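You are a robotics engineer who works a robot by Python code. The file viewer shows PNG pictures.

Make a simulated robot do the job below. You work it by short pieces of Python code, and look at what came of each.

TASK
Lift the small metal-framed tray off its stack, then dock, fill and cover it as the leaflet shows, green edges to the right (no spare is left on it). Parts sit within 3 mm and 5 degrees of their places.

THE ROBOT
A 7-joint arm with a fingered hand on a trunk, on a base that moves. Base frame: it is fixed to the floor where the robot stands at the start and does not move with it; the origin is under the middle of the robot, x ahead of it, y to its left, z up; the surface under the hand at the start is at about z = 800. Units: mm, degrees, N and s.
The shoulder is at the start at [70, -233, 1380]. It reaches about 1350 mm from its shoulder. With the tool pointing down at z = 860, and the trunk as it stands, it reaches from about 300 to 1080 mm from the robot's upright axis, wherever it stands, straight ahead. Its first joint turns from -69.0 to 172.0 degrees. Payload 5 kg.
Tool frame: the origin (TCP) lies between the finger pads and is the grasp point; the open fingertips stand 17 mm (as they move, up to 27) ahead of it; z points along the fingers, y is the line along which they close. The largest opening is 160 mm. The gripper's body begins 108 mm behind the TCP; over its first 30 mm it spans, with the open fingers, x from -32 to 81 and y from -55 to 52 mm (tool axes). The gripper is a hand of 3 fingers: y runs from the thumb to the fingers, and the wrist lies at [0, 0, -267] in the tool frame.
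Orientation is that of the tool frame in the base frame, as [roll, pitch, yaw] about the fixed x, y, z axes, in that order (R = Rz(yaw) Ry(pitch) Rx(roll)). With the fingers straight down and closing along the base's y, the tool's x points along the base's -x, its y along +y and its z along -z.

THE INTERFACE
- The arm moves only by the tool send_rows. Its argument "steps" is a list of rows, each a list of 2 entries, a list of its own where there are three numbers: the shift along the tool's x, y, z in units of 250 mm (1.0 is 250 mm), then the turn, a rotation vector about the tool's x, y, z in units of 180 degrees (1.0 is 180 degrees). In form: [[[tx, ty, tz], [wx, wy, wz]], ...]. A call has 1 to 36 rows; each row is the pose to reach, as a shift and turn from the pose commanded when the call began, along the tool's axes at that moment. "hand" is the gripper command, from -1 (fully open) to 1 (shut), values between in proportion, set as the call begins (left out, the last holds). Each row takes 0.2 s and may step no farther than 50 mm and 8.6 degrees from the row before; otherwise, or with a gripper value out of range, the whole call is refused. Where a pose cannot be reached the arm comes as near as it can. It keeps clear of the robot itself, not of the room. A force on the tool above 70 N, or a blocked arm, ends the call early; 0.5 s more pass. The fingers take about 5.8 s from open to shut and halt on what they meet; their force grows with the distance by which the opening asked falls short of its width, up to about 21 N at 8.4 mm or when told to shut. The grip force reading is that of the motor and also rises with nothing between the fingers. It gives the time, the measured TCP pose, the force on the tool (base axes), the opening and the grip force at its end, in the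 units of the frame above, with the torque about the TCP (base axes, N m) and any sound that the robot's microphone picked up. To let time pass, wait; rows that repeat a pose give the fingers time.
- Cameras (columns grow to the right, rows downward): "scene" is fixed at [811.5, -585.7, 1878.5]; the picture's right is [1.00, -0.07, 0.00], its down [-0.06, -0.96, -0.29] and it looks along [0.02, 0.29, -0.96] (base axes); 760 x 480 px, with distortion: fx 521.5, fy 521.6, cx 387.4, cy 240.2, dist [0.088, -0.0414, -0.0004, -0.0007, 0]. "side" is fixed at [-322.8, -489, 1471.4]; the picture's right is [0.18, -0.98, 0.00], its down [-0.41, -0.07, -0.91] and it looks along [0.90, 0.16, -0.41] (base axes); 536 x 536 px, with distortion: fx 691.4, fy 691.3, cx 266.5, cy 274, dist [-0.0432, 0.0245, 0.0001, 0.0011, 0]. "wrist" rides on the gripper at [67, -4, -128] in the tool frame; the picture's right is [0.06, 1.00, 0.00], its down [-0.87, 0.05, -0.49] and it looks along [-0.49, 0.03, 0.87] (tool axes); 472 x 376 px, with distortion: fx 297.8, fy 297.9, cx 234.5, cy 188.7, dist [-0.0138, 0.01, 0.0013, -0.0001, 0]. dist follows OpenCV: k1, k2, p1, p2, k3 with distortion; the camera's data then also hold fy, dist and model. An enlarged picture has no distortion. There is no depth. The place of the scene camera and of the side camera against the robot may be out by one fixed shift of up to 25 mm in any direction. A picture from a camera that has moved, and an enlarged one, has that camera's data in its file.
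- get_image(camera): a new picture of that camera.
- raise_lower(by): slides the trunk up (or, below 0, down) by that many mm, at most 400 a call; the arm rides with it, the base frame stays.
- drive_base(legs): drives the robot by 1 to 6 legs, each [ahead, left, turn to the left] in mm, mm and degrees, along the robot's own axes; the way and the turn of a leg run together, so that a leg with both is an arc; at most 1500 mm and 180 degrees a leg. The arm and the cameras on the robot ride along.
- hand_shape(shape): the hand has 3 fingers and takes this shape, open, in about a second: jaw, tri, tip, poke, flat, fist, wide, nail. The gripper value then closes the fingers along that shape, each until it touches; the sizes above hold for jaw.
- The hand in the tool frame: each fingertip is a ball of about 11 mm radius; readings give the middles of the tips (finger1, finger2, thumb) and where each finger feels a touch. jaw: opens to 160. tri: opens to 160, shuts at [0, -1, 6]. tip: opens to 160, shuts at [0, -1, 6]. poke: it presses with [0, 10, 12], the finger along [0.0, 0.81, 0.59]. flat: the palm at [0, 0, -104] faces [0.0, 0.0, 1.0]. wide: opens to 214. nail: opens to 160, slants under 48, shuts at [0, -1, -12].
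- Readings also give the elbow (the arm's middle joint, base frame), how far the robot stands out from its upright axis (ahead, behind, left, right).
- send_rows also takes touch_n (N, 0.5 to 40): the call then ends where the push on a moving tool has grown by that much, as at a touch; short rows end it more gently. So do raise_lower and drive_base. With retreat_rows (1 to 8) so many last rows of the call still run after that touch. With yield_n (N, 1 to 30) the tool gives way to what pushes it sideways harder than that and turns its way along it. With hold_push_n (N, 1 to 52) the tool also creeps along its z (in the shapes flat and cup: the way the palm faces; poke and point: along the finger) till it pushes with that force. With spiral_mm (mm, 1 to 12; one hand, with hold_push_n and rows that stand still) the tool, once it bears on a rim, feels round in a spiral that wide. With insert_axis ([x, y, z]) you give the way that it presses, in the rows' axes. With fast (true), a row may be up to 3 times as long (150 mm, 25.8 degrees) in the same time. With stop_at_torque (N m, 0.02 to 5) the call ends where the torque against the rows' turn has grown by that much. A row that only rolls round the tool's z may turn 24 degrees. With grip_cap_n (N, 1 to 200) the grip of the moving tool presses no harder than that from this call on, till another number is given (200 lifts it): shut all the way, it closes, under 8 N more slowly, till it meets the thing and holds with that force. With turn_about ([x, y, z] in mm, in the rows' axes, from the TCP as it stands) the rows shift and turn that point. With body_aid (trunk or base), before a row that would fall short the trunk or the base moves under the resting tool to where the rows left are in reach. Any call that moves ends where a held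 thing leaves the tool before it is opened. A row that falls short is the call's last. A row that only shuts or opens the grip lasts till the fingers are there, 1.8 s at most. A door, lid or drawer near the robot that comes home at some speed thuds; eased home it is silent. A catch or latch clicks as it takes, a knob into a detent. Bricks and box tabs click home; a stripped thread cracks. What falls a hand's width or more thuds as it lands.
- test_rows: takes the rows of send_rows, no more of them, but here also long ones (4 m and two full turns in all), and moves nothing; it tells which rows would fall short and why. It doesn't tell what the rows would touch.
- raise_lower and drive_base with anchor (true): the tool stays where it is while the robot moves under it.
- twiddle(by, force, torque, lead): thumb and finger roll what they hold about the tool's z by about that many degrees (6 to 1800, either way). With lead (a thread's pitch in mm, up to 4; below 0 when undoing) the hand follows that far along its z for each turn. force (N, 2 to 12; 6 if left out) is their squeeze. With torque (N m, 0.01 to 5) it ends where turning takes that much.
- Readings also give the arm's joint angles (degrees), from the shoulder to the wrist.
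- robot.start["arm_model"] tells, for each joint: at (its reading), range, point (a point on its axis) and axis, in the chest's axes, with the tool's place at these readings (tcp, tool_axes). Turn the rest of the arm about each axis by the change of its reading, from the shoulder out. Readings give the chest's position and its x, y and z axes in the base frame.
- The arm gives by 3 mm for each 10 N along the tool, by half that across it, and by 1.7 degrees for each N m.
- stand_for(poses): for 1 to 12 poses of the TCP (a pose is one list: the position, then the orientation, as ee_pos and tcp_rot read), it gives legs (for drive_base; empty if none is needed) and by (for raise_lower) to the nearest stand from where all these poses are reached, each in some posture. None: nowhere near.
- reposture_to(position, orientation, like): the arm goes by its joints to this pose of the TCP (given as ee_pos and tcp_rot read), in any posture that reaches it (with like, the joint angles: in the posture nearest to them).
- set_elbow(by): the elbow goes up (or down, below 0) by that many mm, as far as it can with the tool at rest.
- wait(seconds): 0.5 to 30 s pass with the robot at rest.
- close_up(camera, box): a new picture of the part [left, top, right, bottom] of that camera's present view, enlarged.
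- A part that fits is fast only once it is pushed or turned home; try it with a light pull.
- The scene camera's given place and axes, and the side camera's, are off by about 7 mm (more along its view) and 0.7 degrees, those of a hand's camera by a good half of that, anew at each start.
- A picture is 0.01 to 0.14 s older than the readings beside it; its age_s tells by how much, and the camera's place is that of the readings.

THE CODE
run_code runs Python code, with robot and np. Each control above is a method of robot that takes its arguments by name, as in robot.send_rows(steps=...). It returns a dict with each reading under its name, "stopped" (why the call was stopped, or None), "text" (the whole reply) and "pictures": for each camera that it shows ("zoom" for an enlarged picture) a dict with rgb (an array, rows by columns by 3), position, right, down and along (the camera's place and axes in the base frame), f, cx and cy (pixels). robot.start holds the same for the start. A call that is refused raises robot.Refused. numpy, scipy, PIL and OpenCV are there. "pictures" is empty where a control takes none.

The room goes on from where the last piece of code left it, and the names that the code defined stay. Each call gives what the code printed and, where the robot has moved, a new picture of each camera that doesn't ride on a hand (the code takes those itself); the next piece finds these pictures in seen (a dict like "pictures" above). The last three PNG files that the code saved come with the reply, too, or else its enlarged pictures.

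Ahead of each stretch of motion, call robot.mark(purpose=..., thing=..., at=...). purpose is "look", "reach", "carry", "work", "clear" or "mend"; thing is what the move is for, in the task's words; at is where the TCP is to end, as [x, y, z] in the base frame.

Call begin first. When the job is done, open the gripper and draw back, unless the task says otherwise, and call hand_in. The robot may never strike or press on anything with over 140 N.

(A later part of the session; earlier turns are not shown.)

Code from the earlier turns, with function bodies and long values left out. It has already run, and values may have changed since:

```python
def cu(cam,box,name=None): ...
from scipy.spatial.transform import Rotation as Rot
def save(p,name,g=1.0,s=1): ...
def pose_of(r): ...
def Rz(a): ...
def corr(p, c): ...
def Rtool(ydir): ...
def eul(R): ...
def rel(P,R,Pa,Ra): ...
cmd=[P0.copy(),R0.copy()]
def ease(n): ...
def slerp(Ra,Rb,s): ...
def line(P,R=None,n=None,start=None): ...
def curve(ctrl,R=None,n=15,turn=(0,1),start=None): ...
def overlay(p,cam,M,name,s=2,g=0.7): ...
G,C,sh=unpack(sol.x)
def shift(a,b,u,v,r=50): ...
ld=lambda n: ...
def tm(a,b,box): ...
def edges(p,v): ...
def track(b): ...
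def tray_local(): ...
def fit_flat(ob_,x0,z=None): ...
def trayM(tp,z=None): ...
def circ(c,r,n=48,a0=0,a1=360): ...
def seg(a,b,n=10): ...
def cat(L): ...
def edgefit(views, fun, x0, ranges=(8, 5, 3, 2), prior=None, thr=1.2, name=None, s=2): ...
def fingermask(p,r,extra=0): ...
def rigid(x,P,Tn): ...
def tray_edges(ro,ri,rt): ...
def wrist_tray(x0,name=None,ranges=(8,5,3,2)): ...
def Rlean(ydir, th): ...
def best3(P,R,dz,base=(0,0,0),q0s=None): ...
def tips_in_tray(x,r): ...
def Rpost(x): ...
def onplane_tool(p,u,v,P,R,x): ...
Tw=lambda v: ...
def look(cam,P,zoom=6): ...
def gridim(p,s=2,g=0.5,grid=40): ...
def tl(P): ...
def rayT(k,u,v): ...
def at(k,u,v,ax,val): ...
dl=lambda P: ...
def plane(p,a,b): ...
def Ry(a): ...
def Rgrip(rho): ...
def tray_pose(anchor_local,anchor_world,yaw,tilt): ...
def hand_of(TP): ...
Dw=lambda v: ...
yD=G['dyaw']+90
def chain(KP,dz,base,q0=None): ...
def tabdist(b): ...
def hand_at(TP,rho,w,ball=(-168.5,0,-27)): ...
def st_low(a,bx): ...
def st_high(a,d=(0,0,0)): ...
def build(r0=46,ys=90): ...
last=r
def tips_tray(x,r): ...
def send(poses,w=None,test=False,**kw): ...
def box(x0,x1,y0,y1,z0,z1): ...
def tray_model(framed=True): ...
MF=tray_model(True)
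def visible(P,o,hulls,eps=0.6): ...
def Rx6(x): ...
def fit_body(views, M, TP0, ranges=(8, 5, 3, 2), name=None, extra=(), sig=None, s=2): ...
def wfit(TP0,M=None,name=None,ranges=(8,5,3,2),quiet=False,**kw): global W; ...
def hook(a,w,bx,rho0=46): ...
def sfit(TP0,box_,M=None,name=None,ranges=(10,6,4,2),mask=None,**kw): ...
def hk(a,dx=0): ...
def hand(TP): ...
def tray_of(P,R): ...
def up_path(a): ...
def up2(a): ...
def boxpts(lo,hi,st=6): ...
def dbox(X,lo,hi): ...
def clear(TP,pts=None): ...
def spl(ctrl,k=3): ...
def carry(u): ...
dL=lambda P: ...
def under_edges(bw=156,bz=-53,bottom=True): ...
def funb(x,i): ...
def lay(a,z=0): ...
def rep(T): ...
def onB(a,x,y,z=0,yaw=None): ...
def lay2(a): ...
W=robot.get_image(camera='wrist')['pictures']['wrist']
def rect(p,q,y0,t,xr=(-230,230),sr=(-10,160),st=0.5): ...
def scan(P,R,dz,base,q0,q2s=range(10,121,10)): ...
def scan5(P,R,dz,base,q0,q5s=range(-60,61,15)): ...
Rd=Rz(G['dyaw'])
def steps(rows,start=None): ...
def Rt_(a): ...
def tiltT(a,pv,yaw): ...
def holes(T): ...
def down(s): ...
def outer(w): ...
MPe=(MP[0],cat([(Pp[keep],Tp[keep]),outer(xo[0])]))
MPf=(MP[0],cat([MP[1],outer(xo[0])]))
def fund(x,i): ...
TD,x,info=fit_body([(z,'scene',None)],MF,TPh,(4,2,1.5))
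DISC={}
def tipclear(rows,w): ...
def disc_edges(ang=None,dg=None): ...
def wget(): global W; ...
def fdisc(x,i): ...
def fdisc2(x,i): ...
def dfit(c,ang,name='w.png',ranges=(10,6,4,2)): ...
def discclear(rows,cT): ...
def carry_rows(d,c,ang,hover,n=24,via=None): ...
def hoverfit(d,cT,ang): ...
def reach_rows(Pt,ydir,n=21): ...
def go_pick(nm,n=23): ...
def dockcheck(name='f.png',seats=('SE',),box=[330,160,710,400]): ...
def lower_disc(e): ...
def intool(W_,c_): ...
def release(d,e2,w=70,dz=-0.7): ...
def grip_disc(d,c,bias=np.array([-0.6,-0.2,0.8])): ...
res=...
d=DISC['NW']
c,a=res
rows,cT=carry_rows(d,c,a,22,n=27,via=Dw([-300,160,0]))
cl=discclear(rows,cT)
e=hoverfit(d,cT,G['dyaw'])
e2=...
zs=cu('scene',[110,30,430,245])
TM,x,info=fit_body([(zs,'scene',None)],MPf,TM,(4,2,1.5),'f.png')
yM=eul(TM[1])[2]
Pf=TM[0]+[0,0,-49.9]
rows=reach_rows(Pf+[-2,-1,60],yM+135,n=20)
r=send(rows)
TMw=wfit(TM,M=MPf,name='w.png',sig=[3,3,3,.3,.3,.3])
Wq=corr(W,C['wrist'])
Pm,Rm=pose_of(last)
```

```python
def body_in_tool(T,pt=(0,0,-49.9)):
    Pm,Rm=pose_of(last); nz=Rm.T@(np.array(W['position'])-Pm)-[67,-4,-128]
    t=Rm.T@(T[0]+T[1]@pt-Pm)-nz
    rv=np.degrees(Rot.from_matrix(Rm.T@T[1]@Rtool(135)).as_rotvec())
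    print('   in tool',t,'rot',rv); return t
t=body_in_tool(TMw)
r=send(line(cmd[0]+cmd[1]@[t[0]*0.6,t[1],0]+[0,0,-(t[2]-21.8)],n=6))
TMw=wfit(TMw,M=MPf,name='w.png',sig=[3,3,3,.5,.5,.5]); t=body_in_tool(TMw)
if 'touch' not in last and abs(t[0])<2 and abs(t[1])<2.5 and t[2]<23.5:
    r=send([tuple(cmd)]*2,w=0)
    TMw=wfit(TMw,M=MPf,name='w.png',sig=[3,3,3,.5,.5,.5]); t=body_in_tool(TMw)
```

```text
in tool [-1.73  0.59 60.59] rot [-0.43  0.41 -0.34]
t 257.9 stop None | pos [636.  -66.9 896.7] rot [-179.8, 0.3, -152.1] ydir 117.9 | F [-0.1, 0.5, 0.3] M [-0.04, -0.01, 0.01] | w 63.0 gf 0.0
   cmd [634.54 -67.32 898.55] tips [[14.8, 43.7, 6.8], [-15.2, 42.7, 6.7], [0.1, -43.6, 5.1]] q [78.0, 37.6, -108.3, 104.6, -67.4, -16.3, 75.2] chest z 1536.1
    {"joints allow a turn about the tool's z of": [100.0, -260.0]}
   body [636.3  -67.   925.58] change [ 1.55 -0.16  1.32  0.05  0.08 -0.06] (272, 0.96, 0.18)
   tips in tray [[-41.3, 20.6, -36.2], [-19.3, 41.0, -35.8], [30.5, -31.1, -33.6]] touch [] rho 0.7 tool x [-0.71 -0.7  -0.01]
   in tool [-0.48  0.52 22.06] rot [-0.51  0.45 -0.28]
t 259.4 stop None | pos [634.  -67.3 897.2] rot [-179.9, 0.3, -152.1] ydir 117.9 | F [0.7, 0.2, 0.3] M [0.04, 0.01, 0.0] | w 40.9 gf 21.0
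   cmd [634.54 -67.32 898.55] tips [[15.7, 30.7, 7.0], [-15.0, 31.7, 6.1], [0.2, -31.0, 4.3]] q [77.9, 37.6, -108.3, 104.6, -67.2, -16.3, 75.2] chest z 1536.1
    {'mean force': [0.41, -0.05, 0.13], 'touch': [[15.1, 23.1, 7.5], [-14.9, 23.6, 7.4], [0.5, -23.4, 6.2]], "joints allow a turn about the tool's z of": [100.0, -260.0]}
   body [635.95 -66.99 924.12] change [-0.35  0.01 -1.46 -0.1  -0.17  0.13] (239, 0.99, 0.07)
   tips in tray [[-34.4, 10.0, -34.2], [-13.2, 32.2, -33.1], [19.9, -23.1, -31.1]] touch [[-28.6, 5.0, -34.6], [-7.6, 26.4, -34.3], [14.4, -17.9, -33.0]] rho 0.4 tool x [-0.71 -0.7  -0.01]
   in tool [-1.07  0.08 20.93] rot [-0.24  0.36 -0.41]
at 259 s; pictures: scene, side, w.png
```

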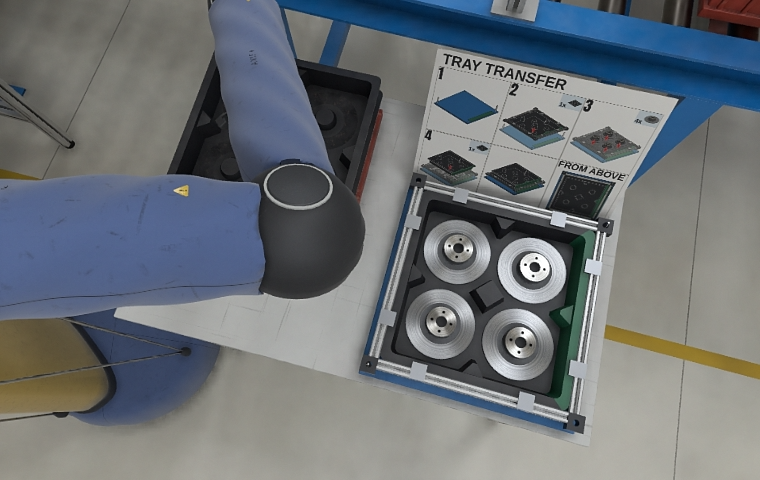

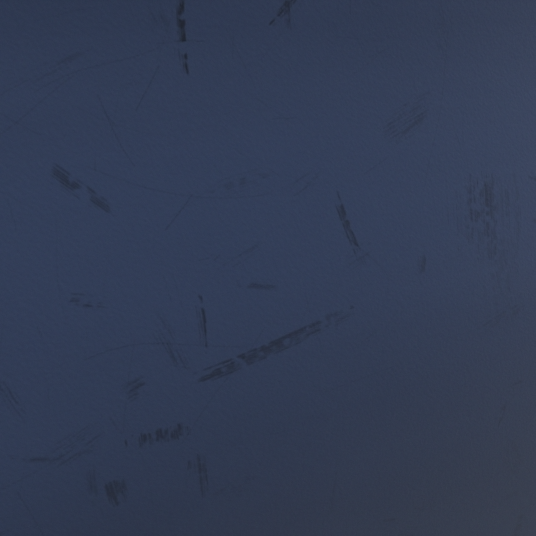

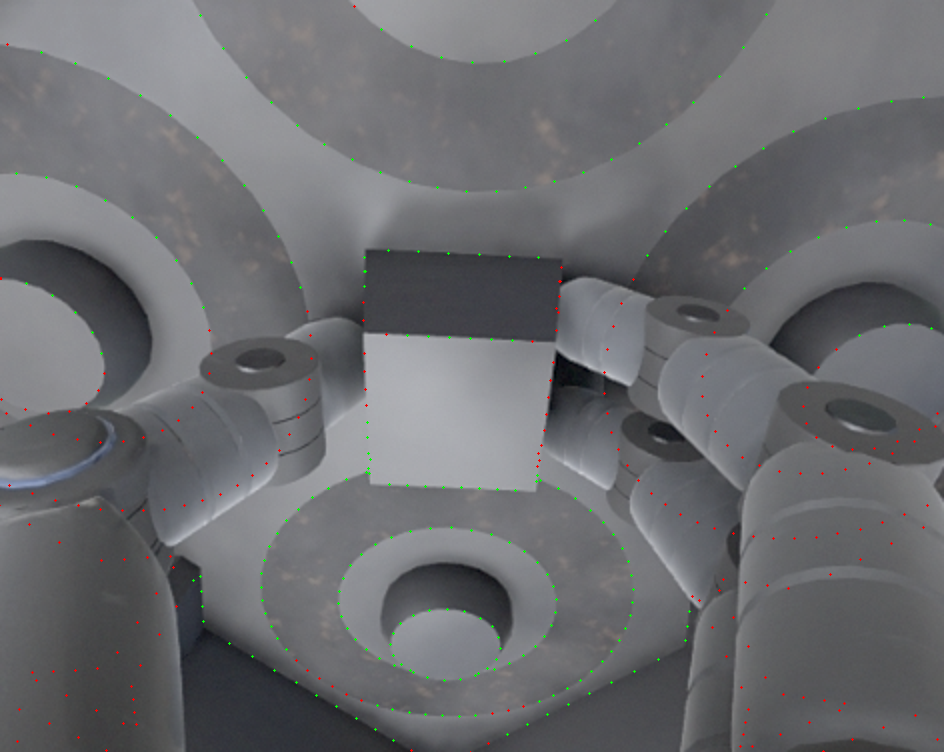

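```python
PC=Dw([0,0,55.3+41.4-49.9+22])
robot.mark(purpose='carry',thing='cover tray',at=[float(x) for x in PC])
cam0=intool(W,TMw[0]+TMw[1]@[0,0,-35])
r=send(line(cmd[0]+[0,0,16],n=6))
TMw=wfit((TMw[0]+[0,0,13],TMw[1]),M=MPf,name='w.png',ranges=(12,8,5,3,2),sig=[5,5,8,2,2,2]); t=body_in_tool(TMw)
cam1=intool(W,TMw[0]+TMw[1]@[0,0,-35]); print(cam0,cam1,np.array(eul(TMw[1])))
```

```text
t 260.8 stop None | pos [634.7 -67.8 913. ] rot [-179.8, 0.3, -152.1] ydir 117.9 | F [-0.3, -0.3, -5.0] M [0.0, -0.02, 0.0] | w 40.9 gf 20.7
   cmd [634.54 -67.32 914.55] tips [[15.7, 30.7, 7.0], [-15.0, 31.7, 6.1], [0.2, -31.0, 4.3]] q [79.3, 37.9, -108.4, 105.7, -68.0, -15.5, 76.2] chest z 1536.9
    {'touch': [[14.9, 24.1, 7.3], [-14.8, 24.0, 7.7], [-0.6, -22.4, 5.3]], "joints allow a turn about the tool's z of": [100.0, -260.0]}
   body [635.02 -67.59 940.8 ] change [-0.94 -0.6   3.68 -0.21  0.06 -0.08] (235, 0.98, 0.18)
   tips in tray [[-32.9, 10.6, -35.0], [-11.7, 32.9, -33.9], [21.5, -22.4, -32.0]] touch [[-27.7, 6.5, -35.3], [-6.5, 27.3, -35.4], [16.0, -15.7, -33.0]] rho 0.5 tool x [-0.71 -0.7  -0.01]
   in tool [-1.    0.62 21.14] rot [-0.18  0.51 -0.33]
[ -2.91  -2.45 151.34] [ -2.82  -2.52 151.53] [ -0.16   0.14 -16.77]
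at 261 s; pictures: scene, side, w.png
```

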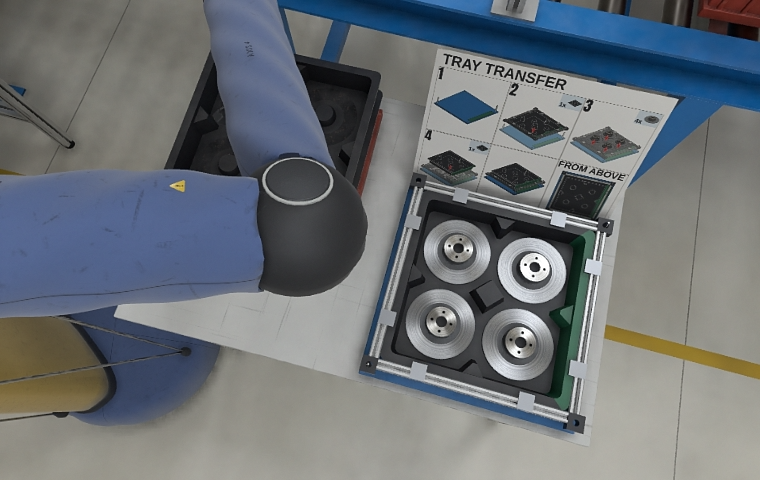

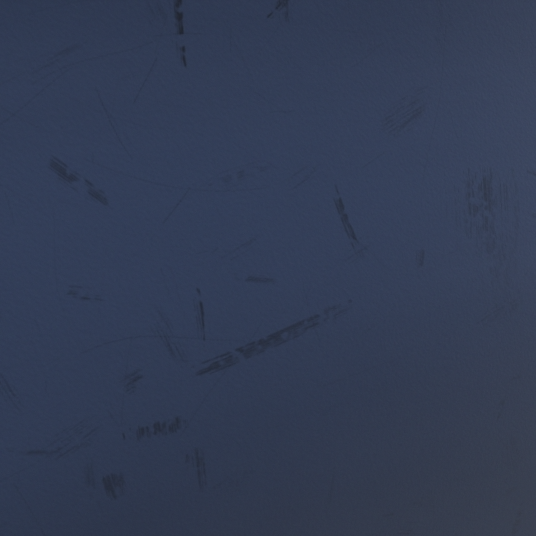

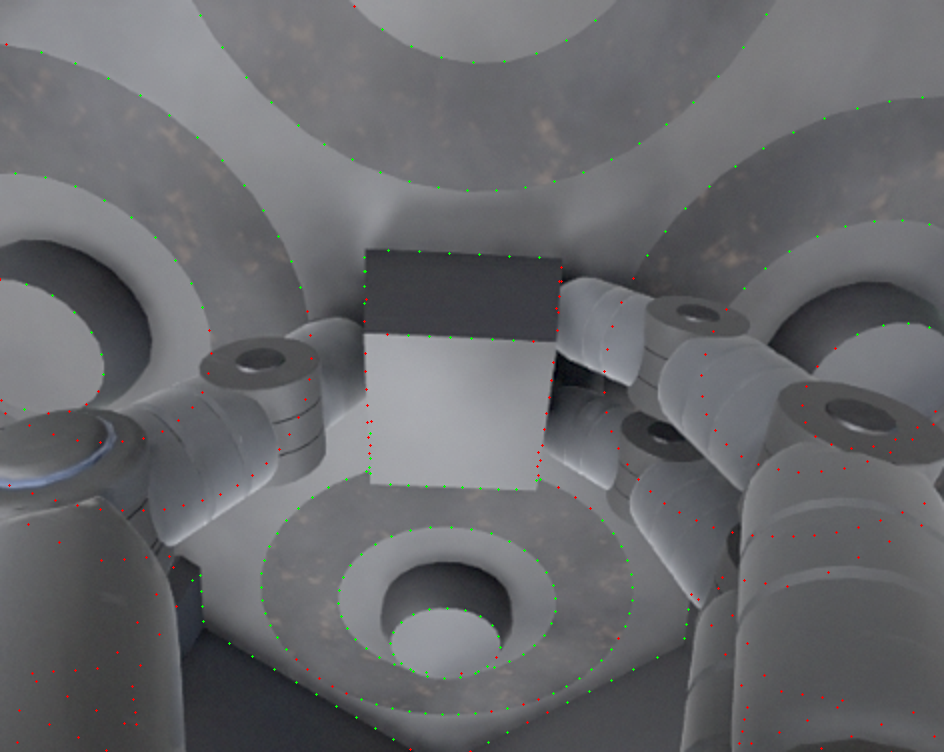

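```python
Tc=(TM[0]+[0,0,16],Rz(yM))
HP=Tc[1].T@(cmd[0]-Tc[0]); HR=Tc[1].T@cmd[1]
o0=dL(Tc[0]); zc=o0[2]+24; zh=926.5-G['dz']; print(o0)
pos=[p for p,R in curve([Dw([o0[0],o0[1],zc]),Dw([-420,70,zc]),Dw([-250,-5,zc]),Dw([-60,0,zc]),Dw([0,0,zc]),Dw([0,0,zh])],n=32,start=(Tc[0],Tc[1]))]
CP=np.vstack([boxpts(np.array([-156,-156,-54.]),np.array([156,156,-7.]),8),boxpts(np.array([-177,-177,-7.]),np.array([177,177,-4.]),6)])
Ts=[]
for i,p in enumerate(pos):
    t_=np.clip(((i+1)/32-0.25)/0.55,0,1); Ts.append((p,Rz(yM+(eul(TD[1])[2]-yM)*t_*t_*(3-2*t_))))
def cclear(T):
    X=CP@T[1].T+T[0]; Xd=(X-Dw([0,0,0]))@Rd; c_=clear(T,CP)
    return [c_[1],c_[2],c_[3],round(430-Xd[:,1].max()),round(X[:,2].min())]
cl=np.array([cclear(T) for T in Ts]); print(cl.T.round(0))
rows=[hand(T) for T in Ts]; print(steps(rows))
txt=robot.test_rows(steps=[[[float(a) for a in q[0]],[float(a) for a in q[1]]] for q in [rel(p,R,*cmd) for p,R in rows]])['text']; print(txt)
if cl[:,:4].min()>15 and txt.startswith('every row'):
    r=send(rows)
    z=cu('scene',[330,150,710,390])
    TC,x,info=fit_body([(z,'scene',None)],MPf,Ts[-1],(10,6,4,2),'f.png'); print(x,info,'cover',dL(TC[0]),np.array(eul(Rz(-yD)@TC[1])),'framed',dL(TD[0]))
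    TMw=wfit(TC,M=MPf,name='w.png',ranges=(12,8,5,3,2),sig=[5,5,8,2,2,2]); t=body_in_tool(TMw); print(dL(TMw[0]))
```

```text
[-487.44  190.37  130.5 ]
[[101. 100.  98.  93.  87.  80.  71.  61.  52.  46.  43.  41.  40.  41.  44.  49.  55.  60.  65.  70.  75.  82.  88.  93.  97.  98.  95.  90.  84.  80.  78.
   77.]
 [500. 500. 498. 494. 488. 481. 473. 463. 451. 439. 424. 408. 388. 364. 334. 300. 264. 228. 197. 169. 147. 130. 116. 104.  88.  74.  60.  50.  46.  44.  40.
   38.]
 [240. 239. 236. 228. 217. 202. 186. 168. 150. 135. 128. 122. 113. 100.  80.  55.  31.  28.  30.  38.  46.  49.  48.  45.  43.  43.  44.  44.  45.  44.  40.
   38.]
 [ 58.  60.  64.  73.  84.  98. 114. 131. 146. 156. 162. 165. 165. 166. 167. 170. 175. 183. 193. 203. 215. 227. 238. 247. 252. 253. 253. 253. 253. 253. 253.
  253.]
 [891. 896. 902. 907. 910. 912. 913. 913. 913. 913. 913. 913. 913. 913. 913. 913. 913. 913. 913. 913. 913. 913. 913. 913. 913. 913. 908. 898. 887. 879. 874.
  872.]]
(32, np.float64(28.4), np.float64(7.52))
every row is in reach
fingertips at the last pose, as now bent (base frame): [[1018.0, -431.0, 892.0], [1004.0, -404.0, 892.0], [1068.0, -389.0, 893.0]]
t 268.3 stop None | pos [1037.8 -403.5  897.7] rot [-179.4, -0.1, -63.5] ydir -153.5 | F [1.0, 0.1, -5.1] M [0.04, 0.0, -0.02] | w 40.0 gf 20.8
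   cmd [1039.39 -401.86  897.81] tips [[15.7, 30.7, 7.0], [-15.0, 31.7, 6.1], [0.2, -31.0, 4.3]] q [85.1, 56.6, -121.0, 67.3, -55.5, 9.6, -64.1] chest z 1538.4
    {'touch': [[15.1, 23.4, 6.7], [-15.8, 24.2, 7.6], [0.3, -22.8, 6.2]], "joints allow a turn about the tool's z of": [250.0, -120.0]}
[-1.55 -3.11  1.27 -0.54 -0.48  0.14] (448, 0.91, 0.22) cover [ -0.5   -3.44 115.04] [-0.62  0.36  0.03] framed [ 0.07  0.25 55.38]
   body [1037.61 -403.9   925.87] change [-0.27 -0.29 -1.89  0.03  0.16  0.09] (230, 0.97, 0.24)
   tips in tray [[-32.0, 11.0, -35.6], [-10.9, 33.3, -34.4], [22.3, -22.0, -32.2]] touch [[-26.5, 6.2, -35.2], [-5.0, 28.5, -35.9], [16.5, -16.3, -34.2]] rho 0.7 tool x [-0.71 -0.7  -0.01]
   in tool [-0.93  0.26 21.47] rot [-0.54  0.49 -0.41]
[ -0.66  -3.8  113.14]
at 268 s; pictures: scene, side, f.png, w.png
```

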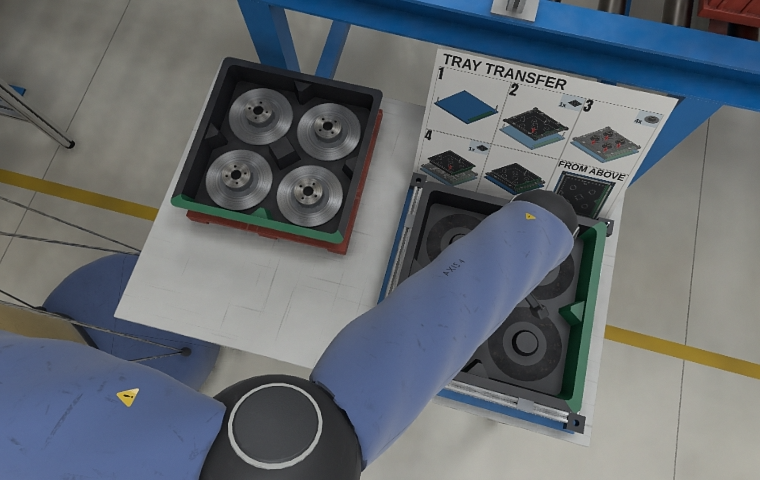

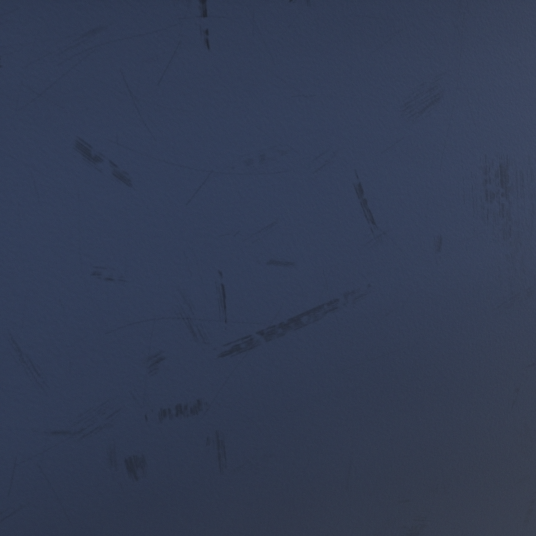

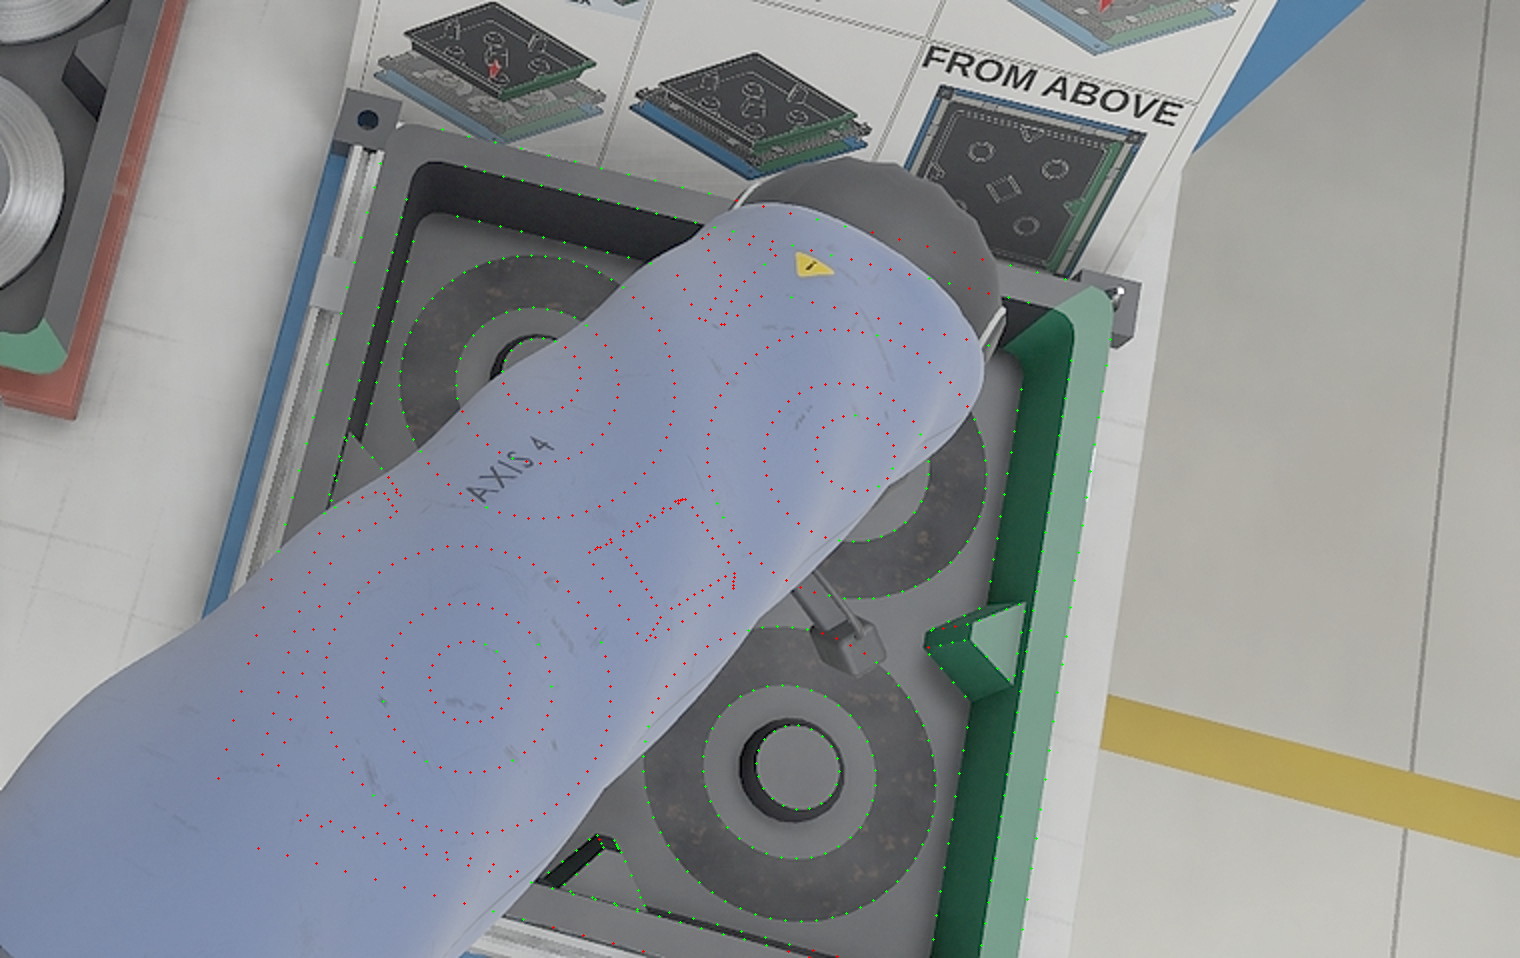

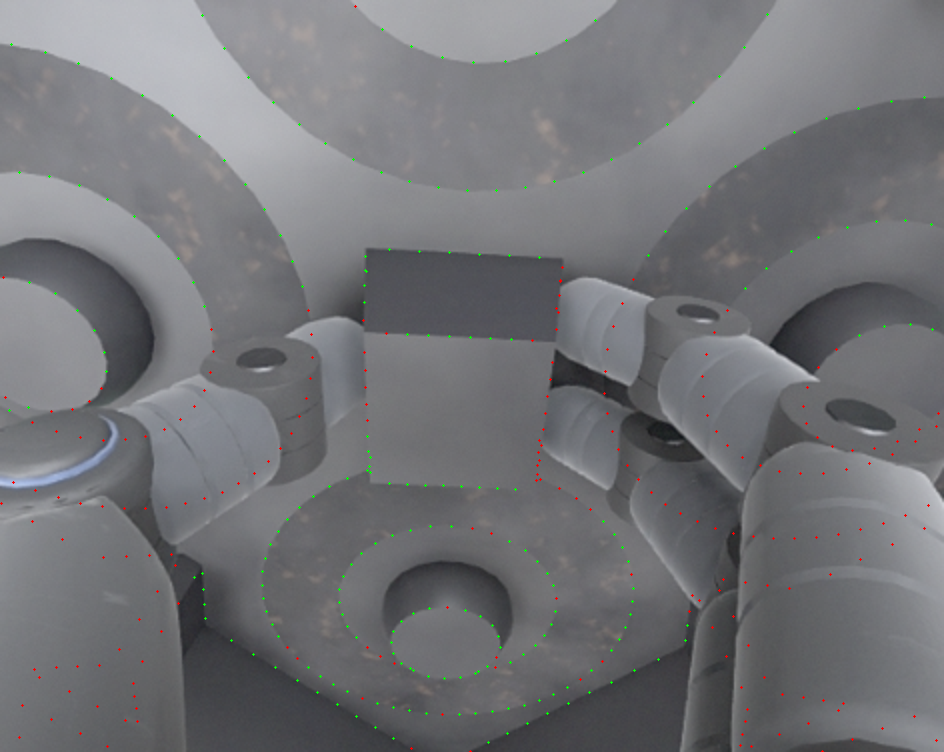

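```python
HP=TC[1].T@(cmd[0]-TC[0]); HR=TC[1].T@cmd[1]
Rgoal=Rz(eul(TD[1])[2]); og=TD[0]+[0,0,41.4]
L=TC[0][2]-og[2]; print(L)
zz=[1.5,4,7,10.5,13.5,16,L-0.5,L+1,L+2.5,L+4]
rows=[]
for z_ in zz:
    k=min(1,z_/7); rows.append(hand((np.r_[TC[0][:2]+(og-TC[0])[:2]*k,TC[0][2]-z_],slerp(TC[1],Rgoal,k))))
robot.mark(purpose='carry',thing='cover tray',at=[float(x) for x in hand((og,Rgoal))[0]])
r=send(rows,touch_n=5)
z=cu('scene',[320,150,716,400])
TC,x,info=fit_body([(z,'scene',None)],MPf,(og,Rgoal),(10,6,4,2),'f.png'); print(x,info,'cover',dL(TC[0]),np.array(eul(Rz(-yD)@TC[1])),'framed',dL(TD[0]))
```

```text
18.25098364108021
t 271.1 stop stopped in row 10: the force on the tool changed by as much as was asked; the commanded pose now lies on the row's line, as far along as the tool got | pos [1038.7 -400.5  878.7] rot [-179.7, 0.7, -63.5] ydir -153.5 | F [-0.2, -1.7, -4.4] M [0.0, -0.03, 0.01] | w 40.0 gf 20.7
   cmd [1038.7 -400.5  878.7] tips [[15.7, 30.7, 7.0], [-15.0, 31.7, 6.1], [0.2, -31.0, 4.3]] q [83.1, 55.4, -120.6, 65.0, -54.3, 10.9, -64.6] chest z 1538.4
    {'touch': [[15.6, 24.0, 7.3], [-15.4, 23.7, 8.2], [0.3, -23.0, 5.8]], "joints allow a turn about the tool's z of": [250.0, -120.0], 'stopped in row 10': "the force on the tool changed by as much as was asked; the commanded pose now lies on the row's line, as far along as the tool got"}
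[-1.16  0.69  0.13 -0.01 -0.04  0.19] (470, 0.89, 0.21) cover [-1.26  0.54 96.92] [-0.04 -0.    0.08] framed [ 0.07  0.25 55.38]
at 271 s; pictures: scene, side, f.png
```

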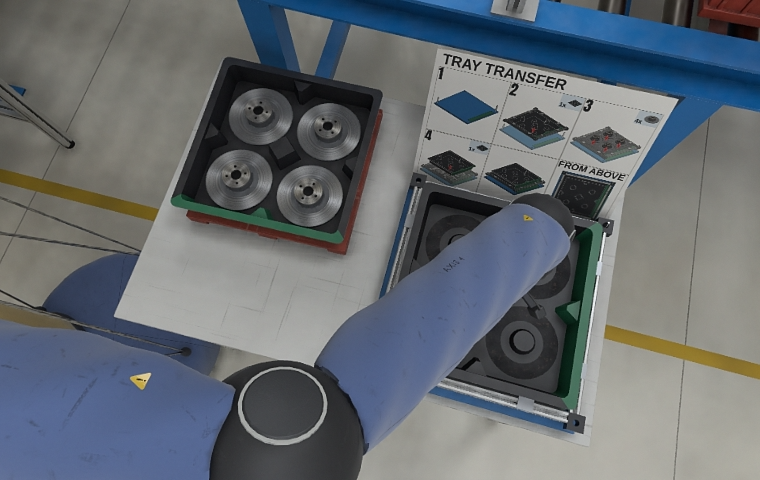

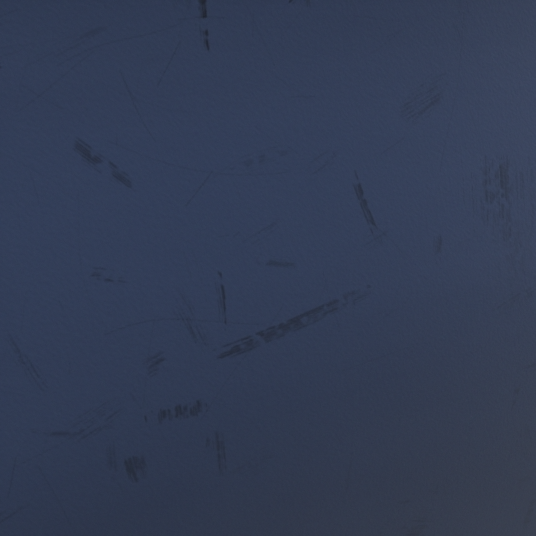

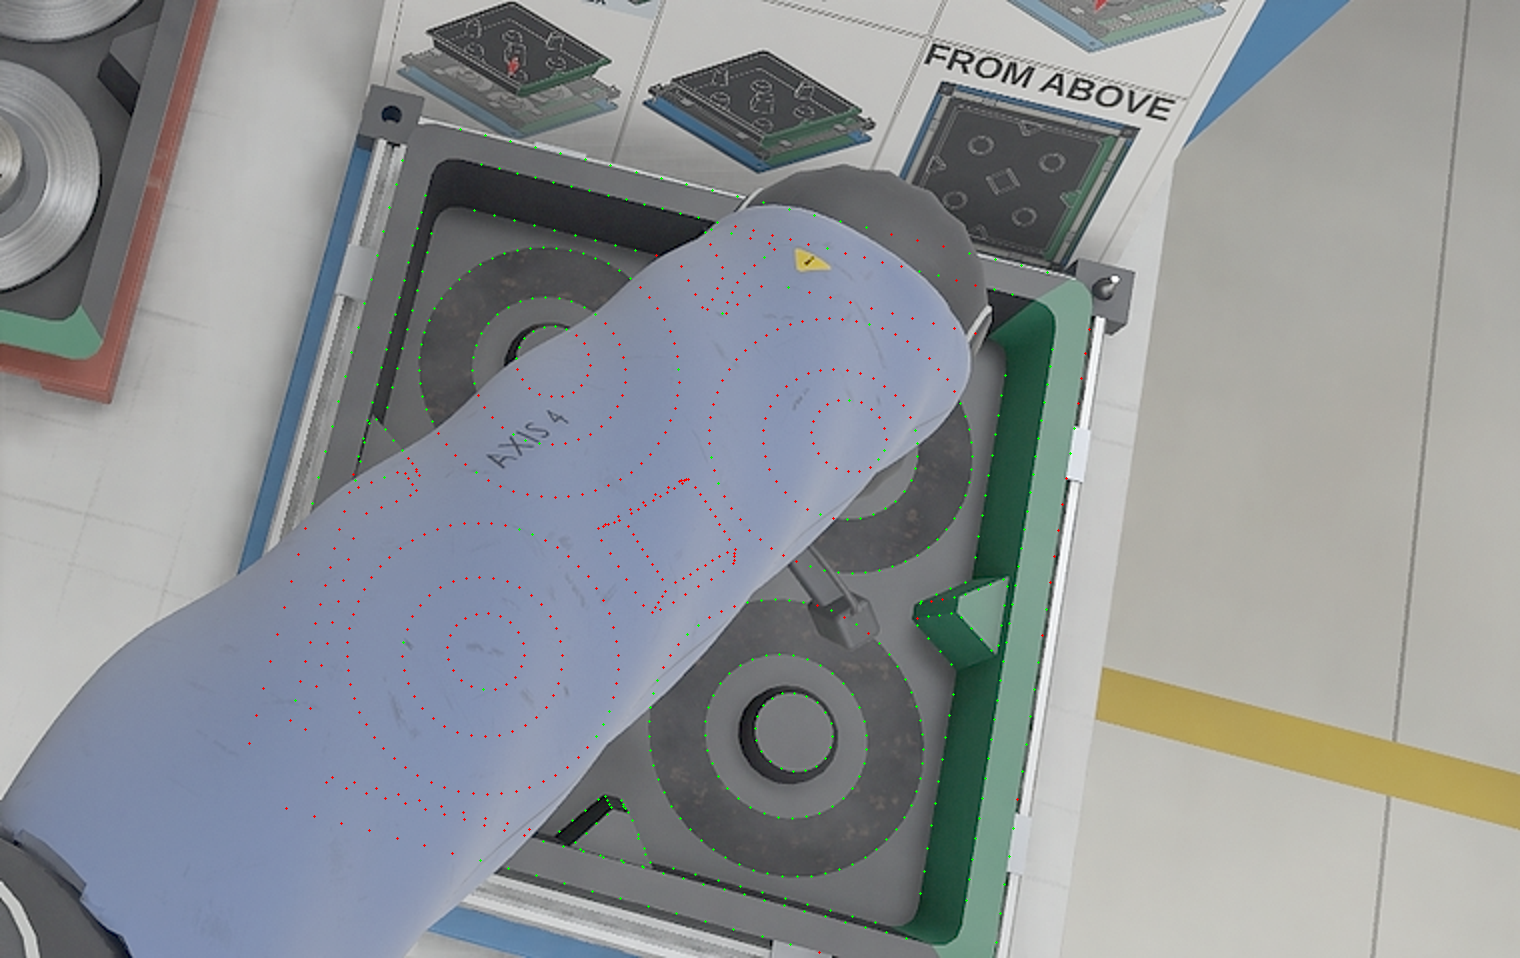

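```python
Pc=cmd[0]+Rd@[0.9,-0.2,-0.3]; Pend=np.array([760,-370,1010.])
robot.mark(purpose='clear',thing='cover tray',at=[float(x) for x in Pend])
r=send([(Pc,cmd[1])]*2,w=64)
if last['gripper_width']<52: r=send([tuple(cmd)]*2)
rows=curve([Pc+[0,0,75],Pc+[-40,0,120],Pend],n=15); print(steps(rows))
txt=robot.test_rows(steps=[[[float(a) for a in q[0]],[float(a) for a in q[1]]] for q in [rel(p,R,*cmd) for p,R in rows]])['text']; print(txt)
if txt.startswith('every row'): r=send(rows)
z=cu('scene',[290,160,734,440]); save(z,'o.png',0.8,2)
TC,x,info=fit_body([(z,'scene',None)],MPf,TC,(6,4,2),'f.png'); print(x,info,'cover',dL(TC[0]),np.array(eul(Rz(-yD)@TC[1])))
zs=cu('scene',[130,45,430,270]); save(zs,'o2.png',0.8,2)
```

```text
t 272.4 stop None | pos [1040.4 -399.6  880.4] rot [-179.8, 0.7, -63.5] ydir -153.5 | F [-0.8, 0.5, -0.7] M [0.02, 0.0, 0.01] | w 62.6 gf 0.1
   cmd [1039.49 -400.97  878.4 ] tips [[15.3, 41.9, 5.8], [-14.7, 41.8, 7.1], [0.4, -43.6, 5.0]] q [83.0, 55.2, -120.6, 64.5, -54.2, 11.2, -64.7] chest z 1539.0
    {"joints allow a turn about the tool's z of": [260.0, -120.0]}
(15, np.float64(36.6), np.float64(0.0))
every row is in reach
fingertips at the last pose, as now bent (base frame): [[730.0, -401.0, 1003.0], [717.0, -374.0, 1002.0], [801.0, -349.0, 1004.0]]
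t 276.3 stop None | pos [ 761.9 -368.7 1008.4] rot [-179.9, 0.7, -63.5] ydir -153.5 | F [-0.6, 0.8, -0.3] M [0.0, 0.01, 0.0] | w 62.8 gf 0.2
   cmd [ 760. -370. 1010.] tips [[15.3, 41.9, 5.8], [-14.7, 41.8, 7.1], [0.4, -43.6, 5.0]] q [94.1, 71.7, -117.6, 114.7, -67.1, -8.5, -37.8] chest z 1540.4
    {"joints allow a turn about the tool's z of": [210.0, -130.0]}
[ 0.18  0.16  0.3  -0.07  0.09 -0.04] (922, 0.96, 0.04) cover [-1.13  0.75 97.22] [0.02 0.09 0.04]
at 276 s; pictures: scene, side, o.png, f.png, o2.png
```

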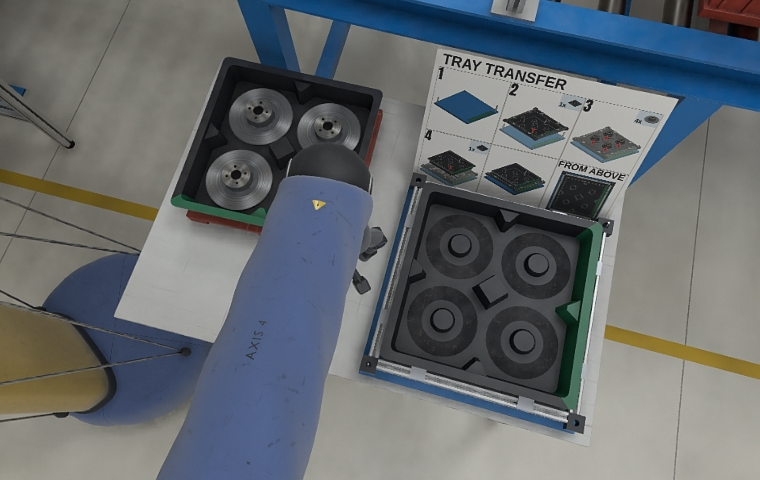

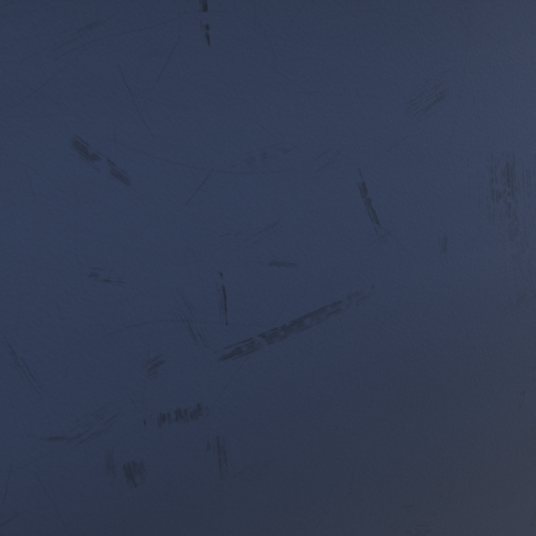

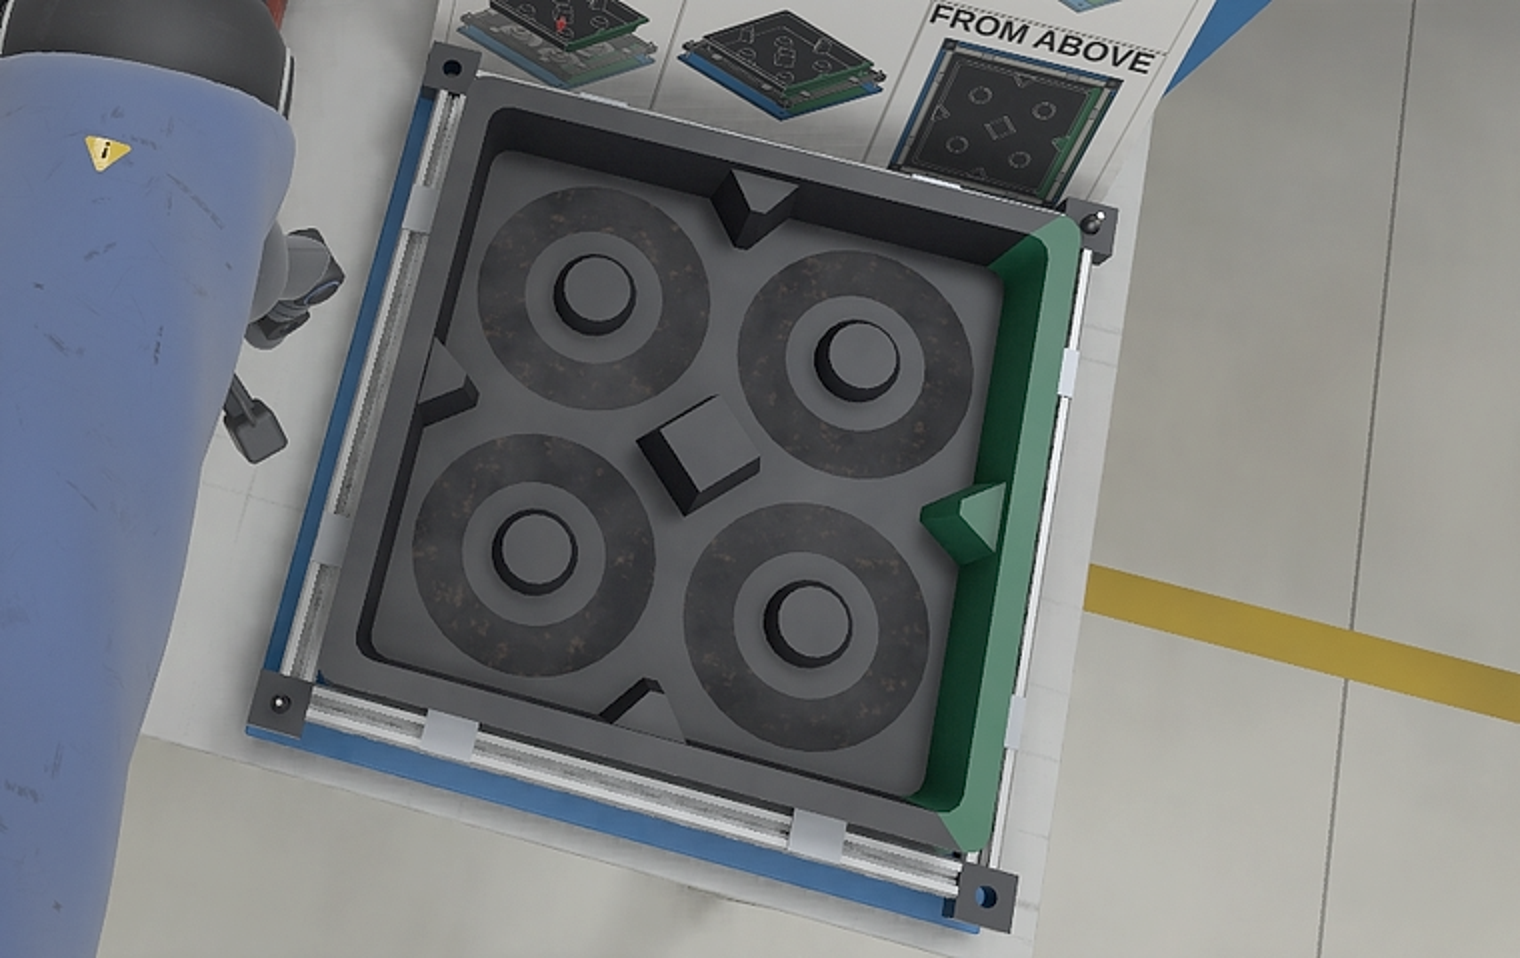

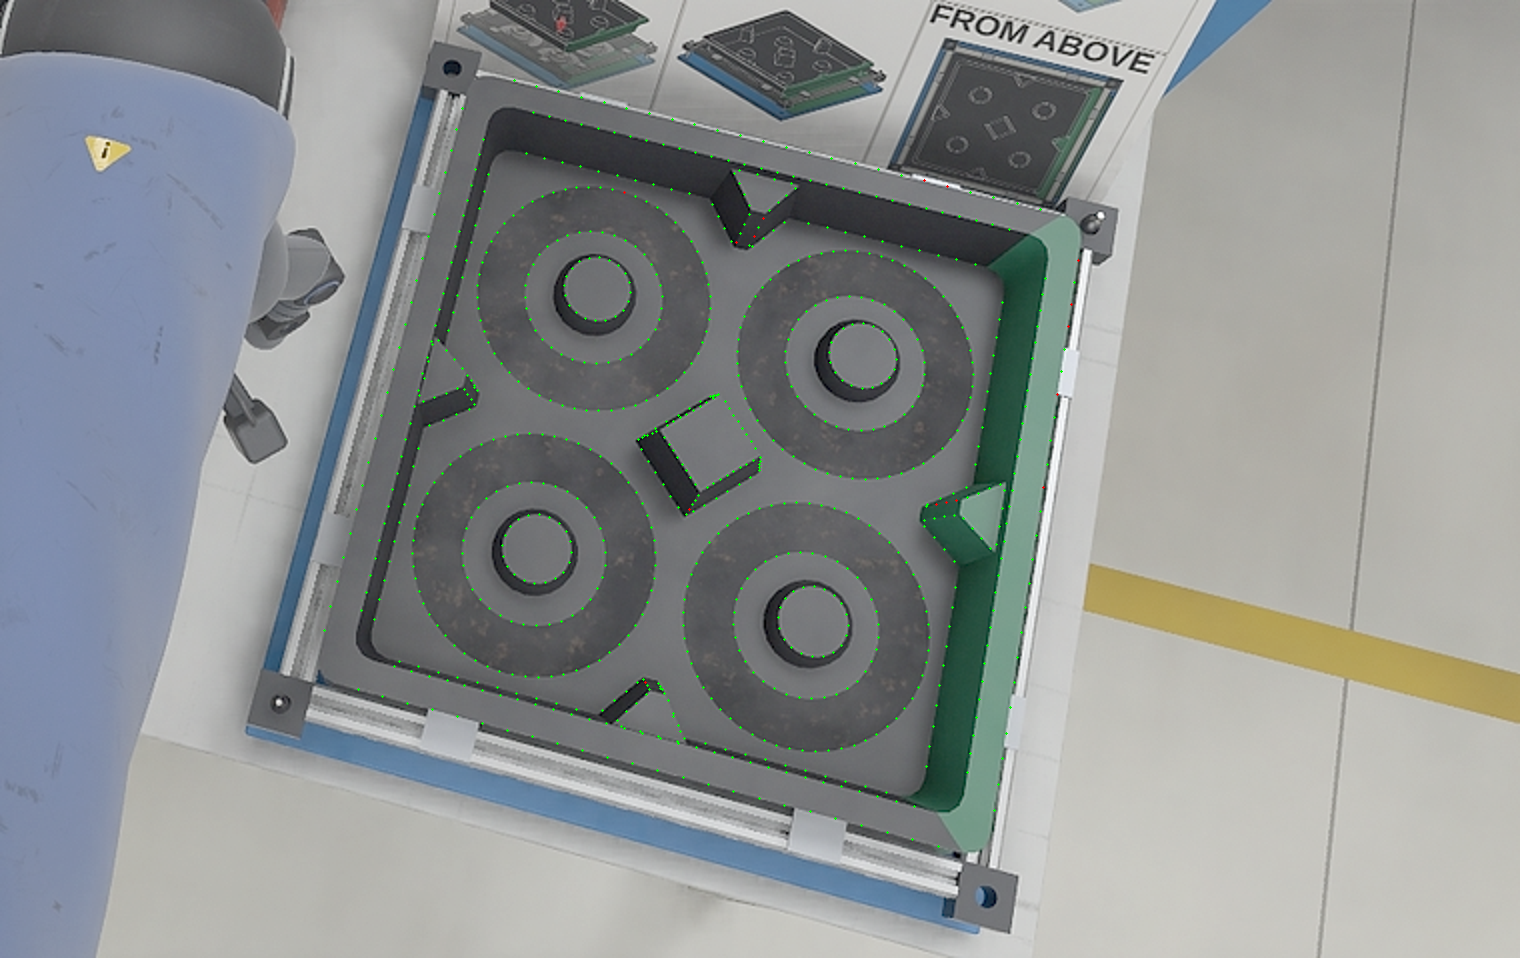

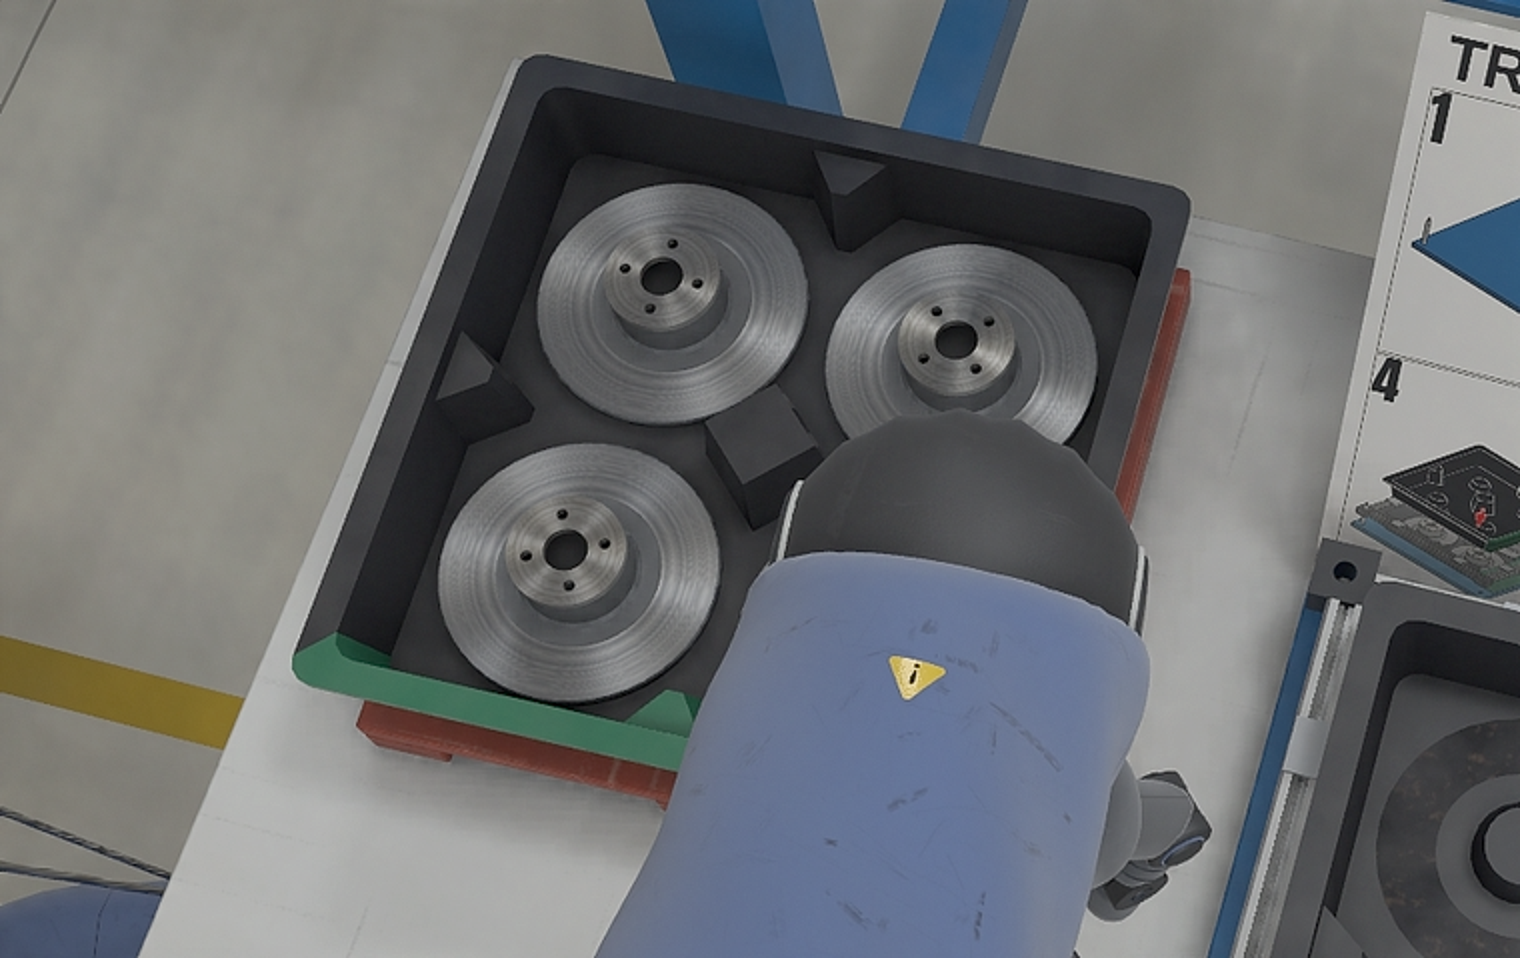

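```python
Pend=cmd[0]+[-40,0,50]
robot.mark(purpose='clear',thing='cover tray',at=[float(x) for x in Pend])
r=send(line(Pend,n=10),w=160)
z=cu('scene',[290,160,734,440])
TC,x,info=fit_body([(z,'scene',None)],MPf,TC,(6,4,2)); print(info,'cover',dL(TC[0]),np.array(eul(Rz(-yD)@TC[1])))
Pf_,Tf_=MF[1]; kb=np.abs(Pf_[:,:2]).min(1)>175
TD2,x,info=fit_body([(z,'scene',None)],(MF[0],(Pf_[kb],Tf_[kb])),TD,(3,2)); print(info,'framed',dL(TD2[0]),np.array(eul(Rz(-yD)@TD2[1])))
zs=cu('scene',[130,45,430,235])
TB,x,info=fit_body([(zs,'scene',None)],MPe,(TM[0]+[3,-3,-41.5],TM[1]),(10,6,4,2),'f.png',sig=[10,10,1,.1,.1,2]); print(info,'bottom tray',TB[0],np.array(eul(TB[1])),'shift',TB[0][:2]-[G['tx'],G['ty']])
```

```text
t 278.5 stop None | pos [ 720.9 -370.1 1060.9] rot [-179.9, 0.7, -63.5] ydir -153.5 | F [0.0, 0.0, -0.4] M [-0.03, -0.01, 0.01] | w 158.5 gf 0.1
   cmd [ 720. -370. 1060.] tips [[15.6, 89.6, 5.8], [-14.3, 89.8, 6.0], [0.2, -91.9, 4.7]] q [98.9, 73.7, -117.2, 122.6, -72.2, -7.9, -31.7] chest z 1540.1
    {"joints allow a turn about the tool's z of": [200.0, -140.0]}
(923, 0.96, 0.05) cover [-1.12  0.75 97.23] [0.03 0.1  0.04]
(175, 0.84, 0.2) framed [-0.07  0.51 54.14] [-0.05  0.04 -0.12]
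(310, 0.9, 0.08) bottom tray [638.11 -71.15 884.32] [ -0.07  -0.04 -16.76] shift [-5.96  8.52]
at 279 s; pictures: scene, side, f.png
```

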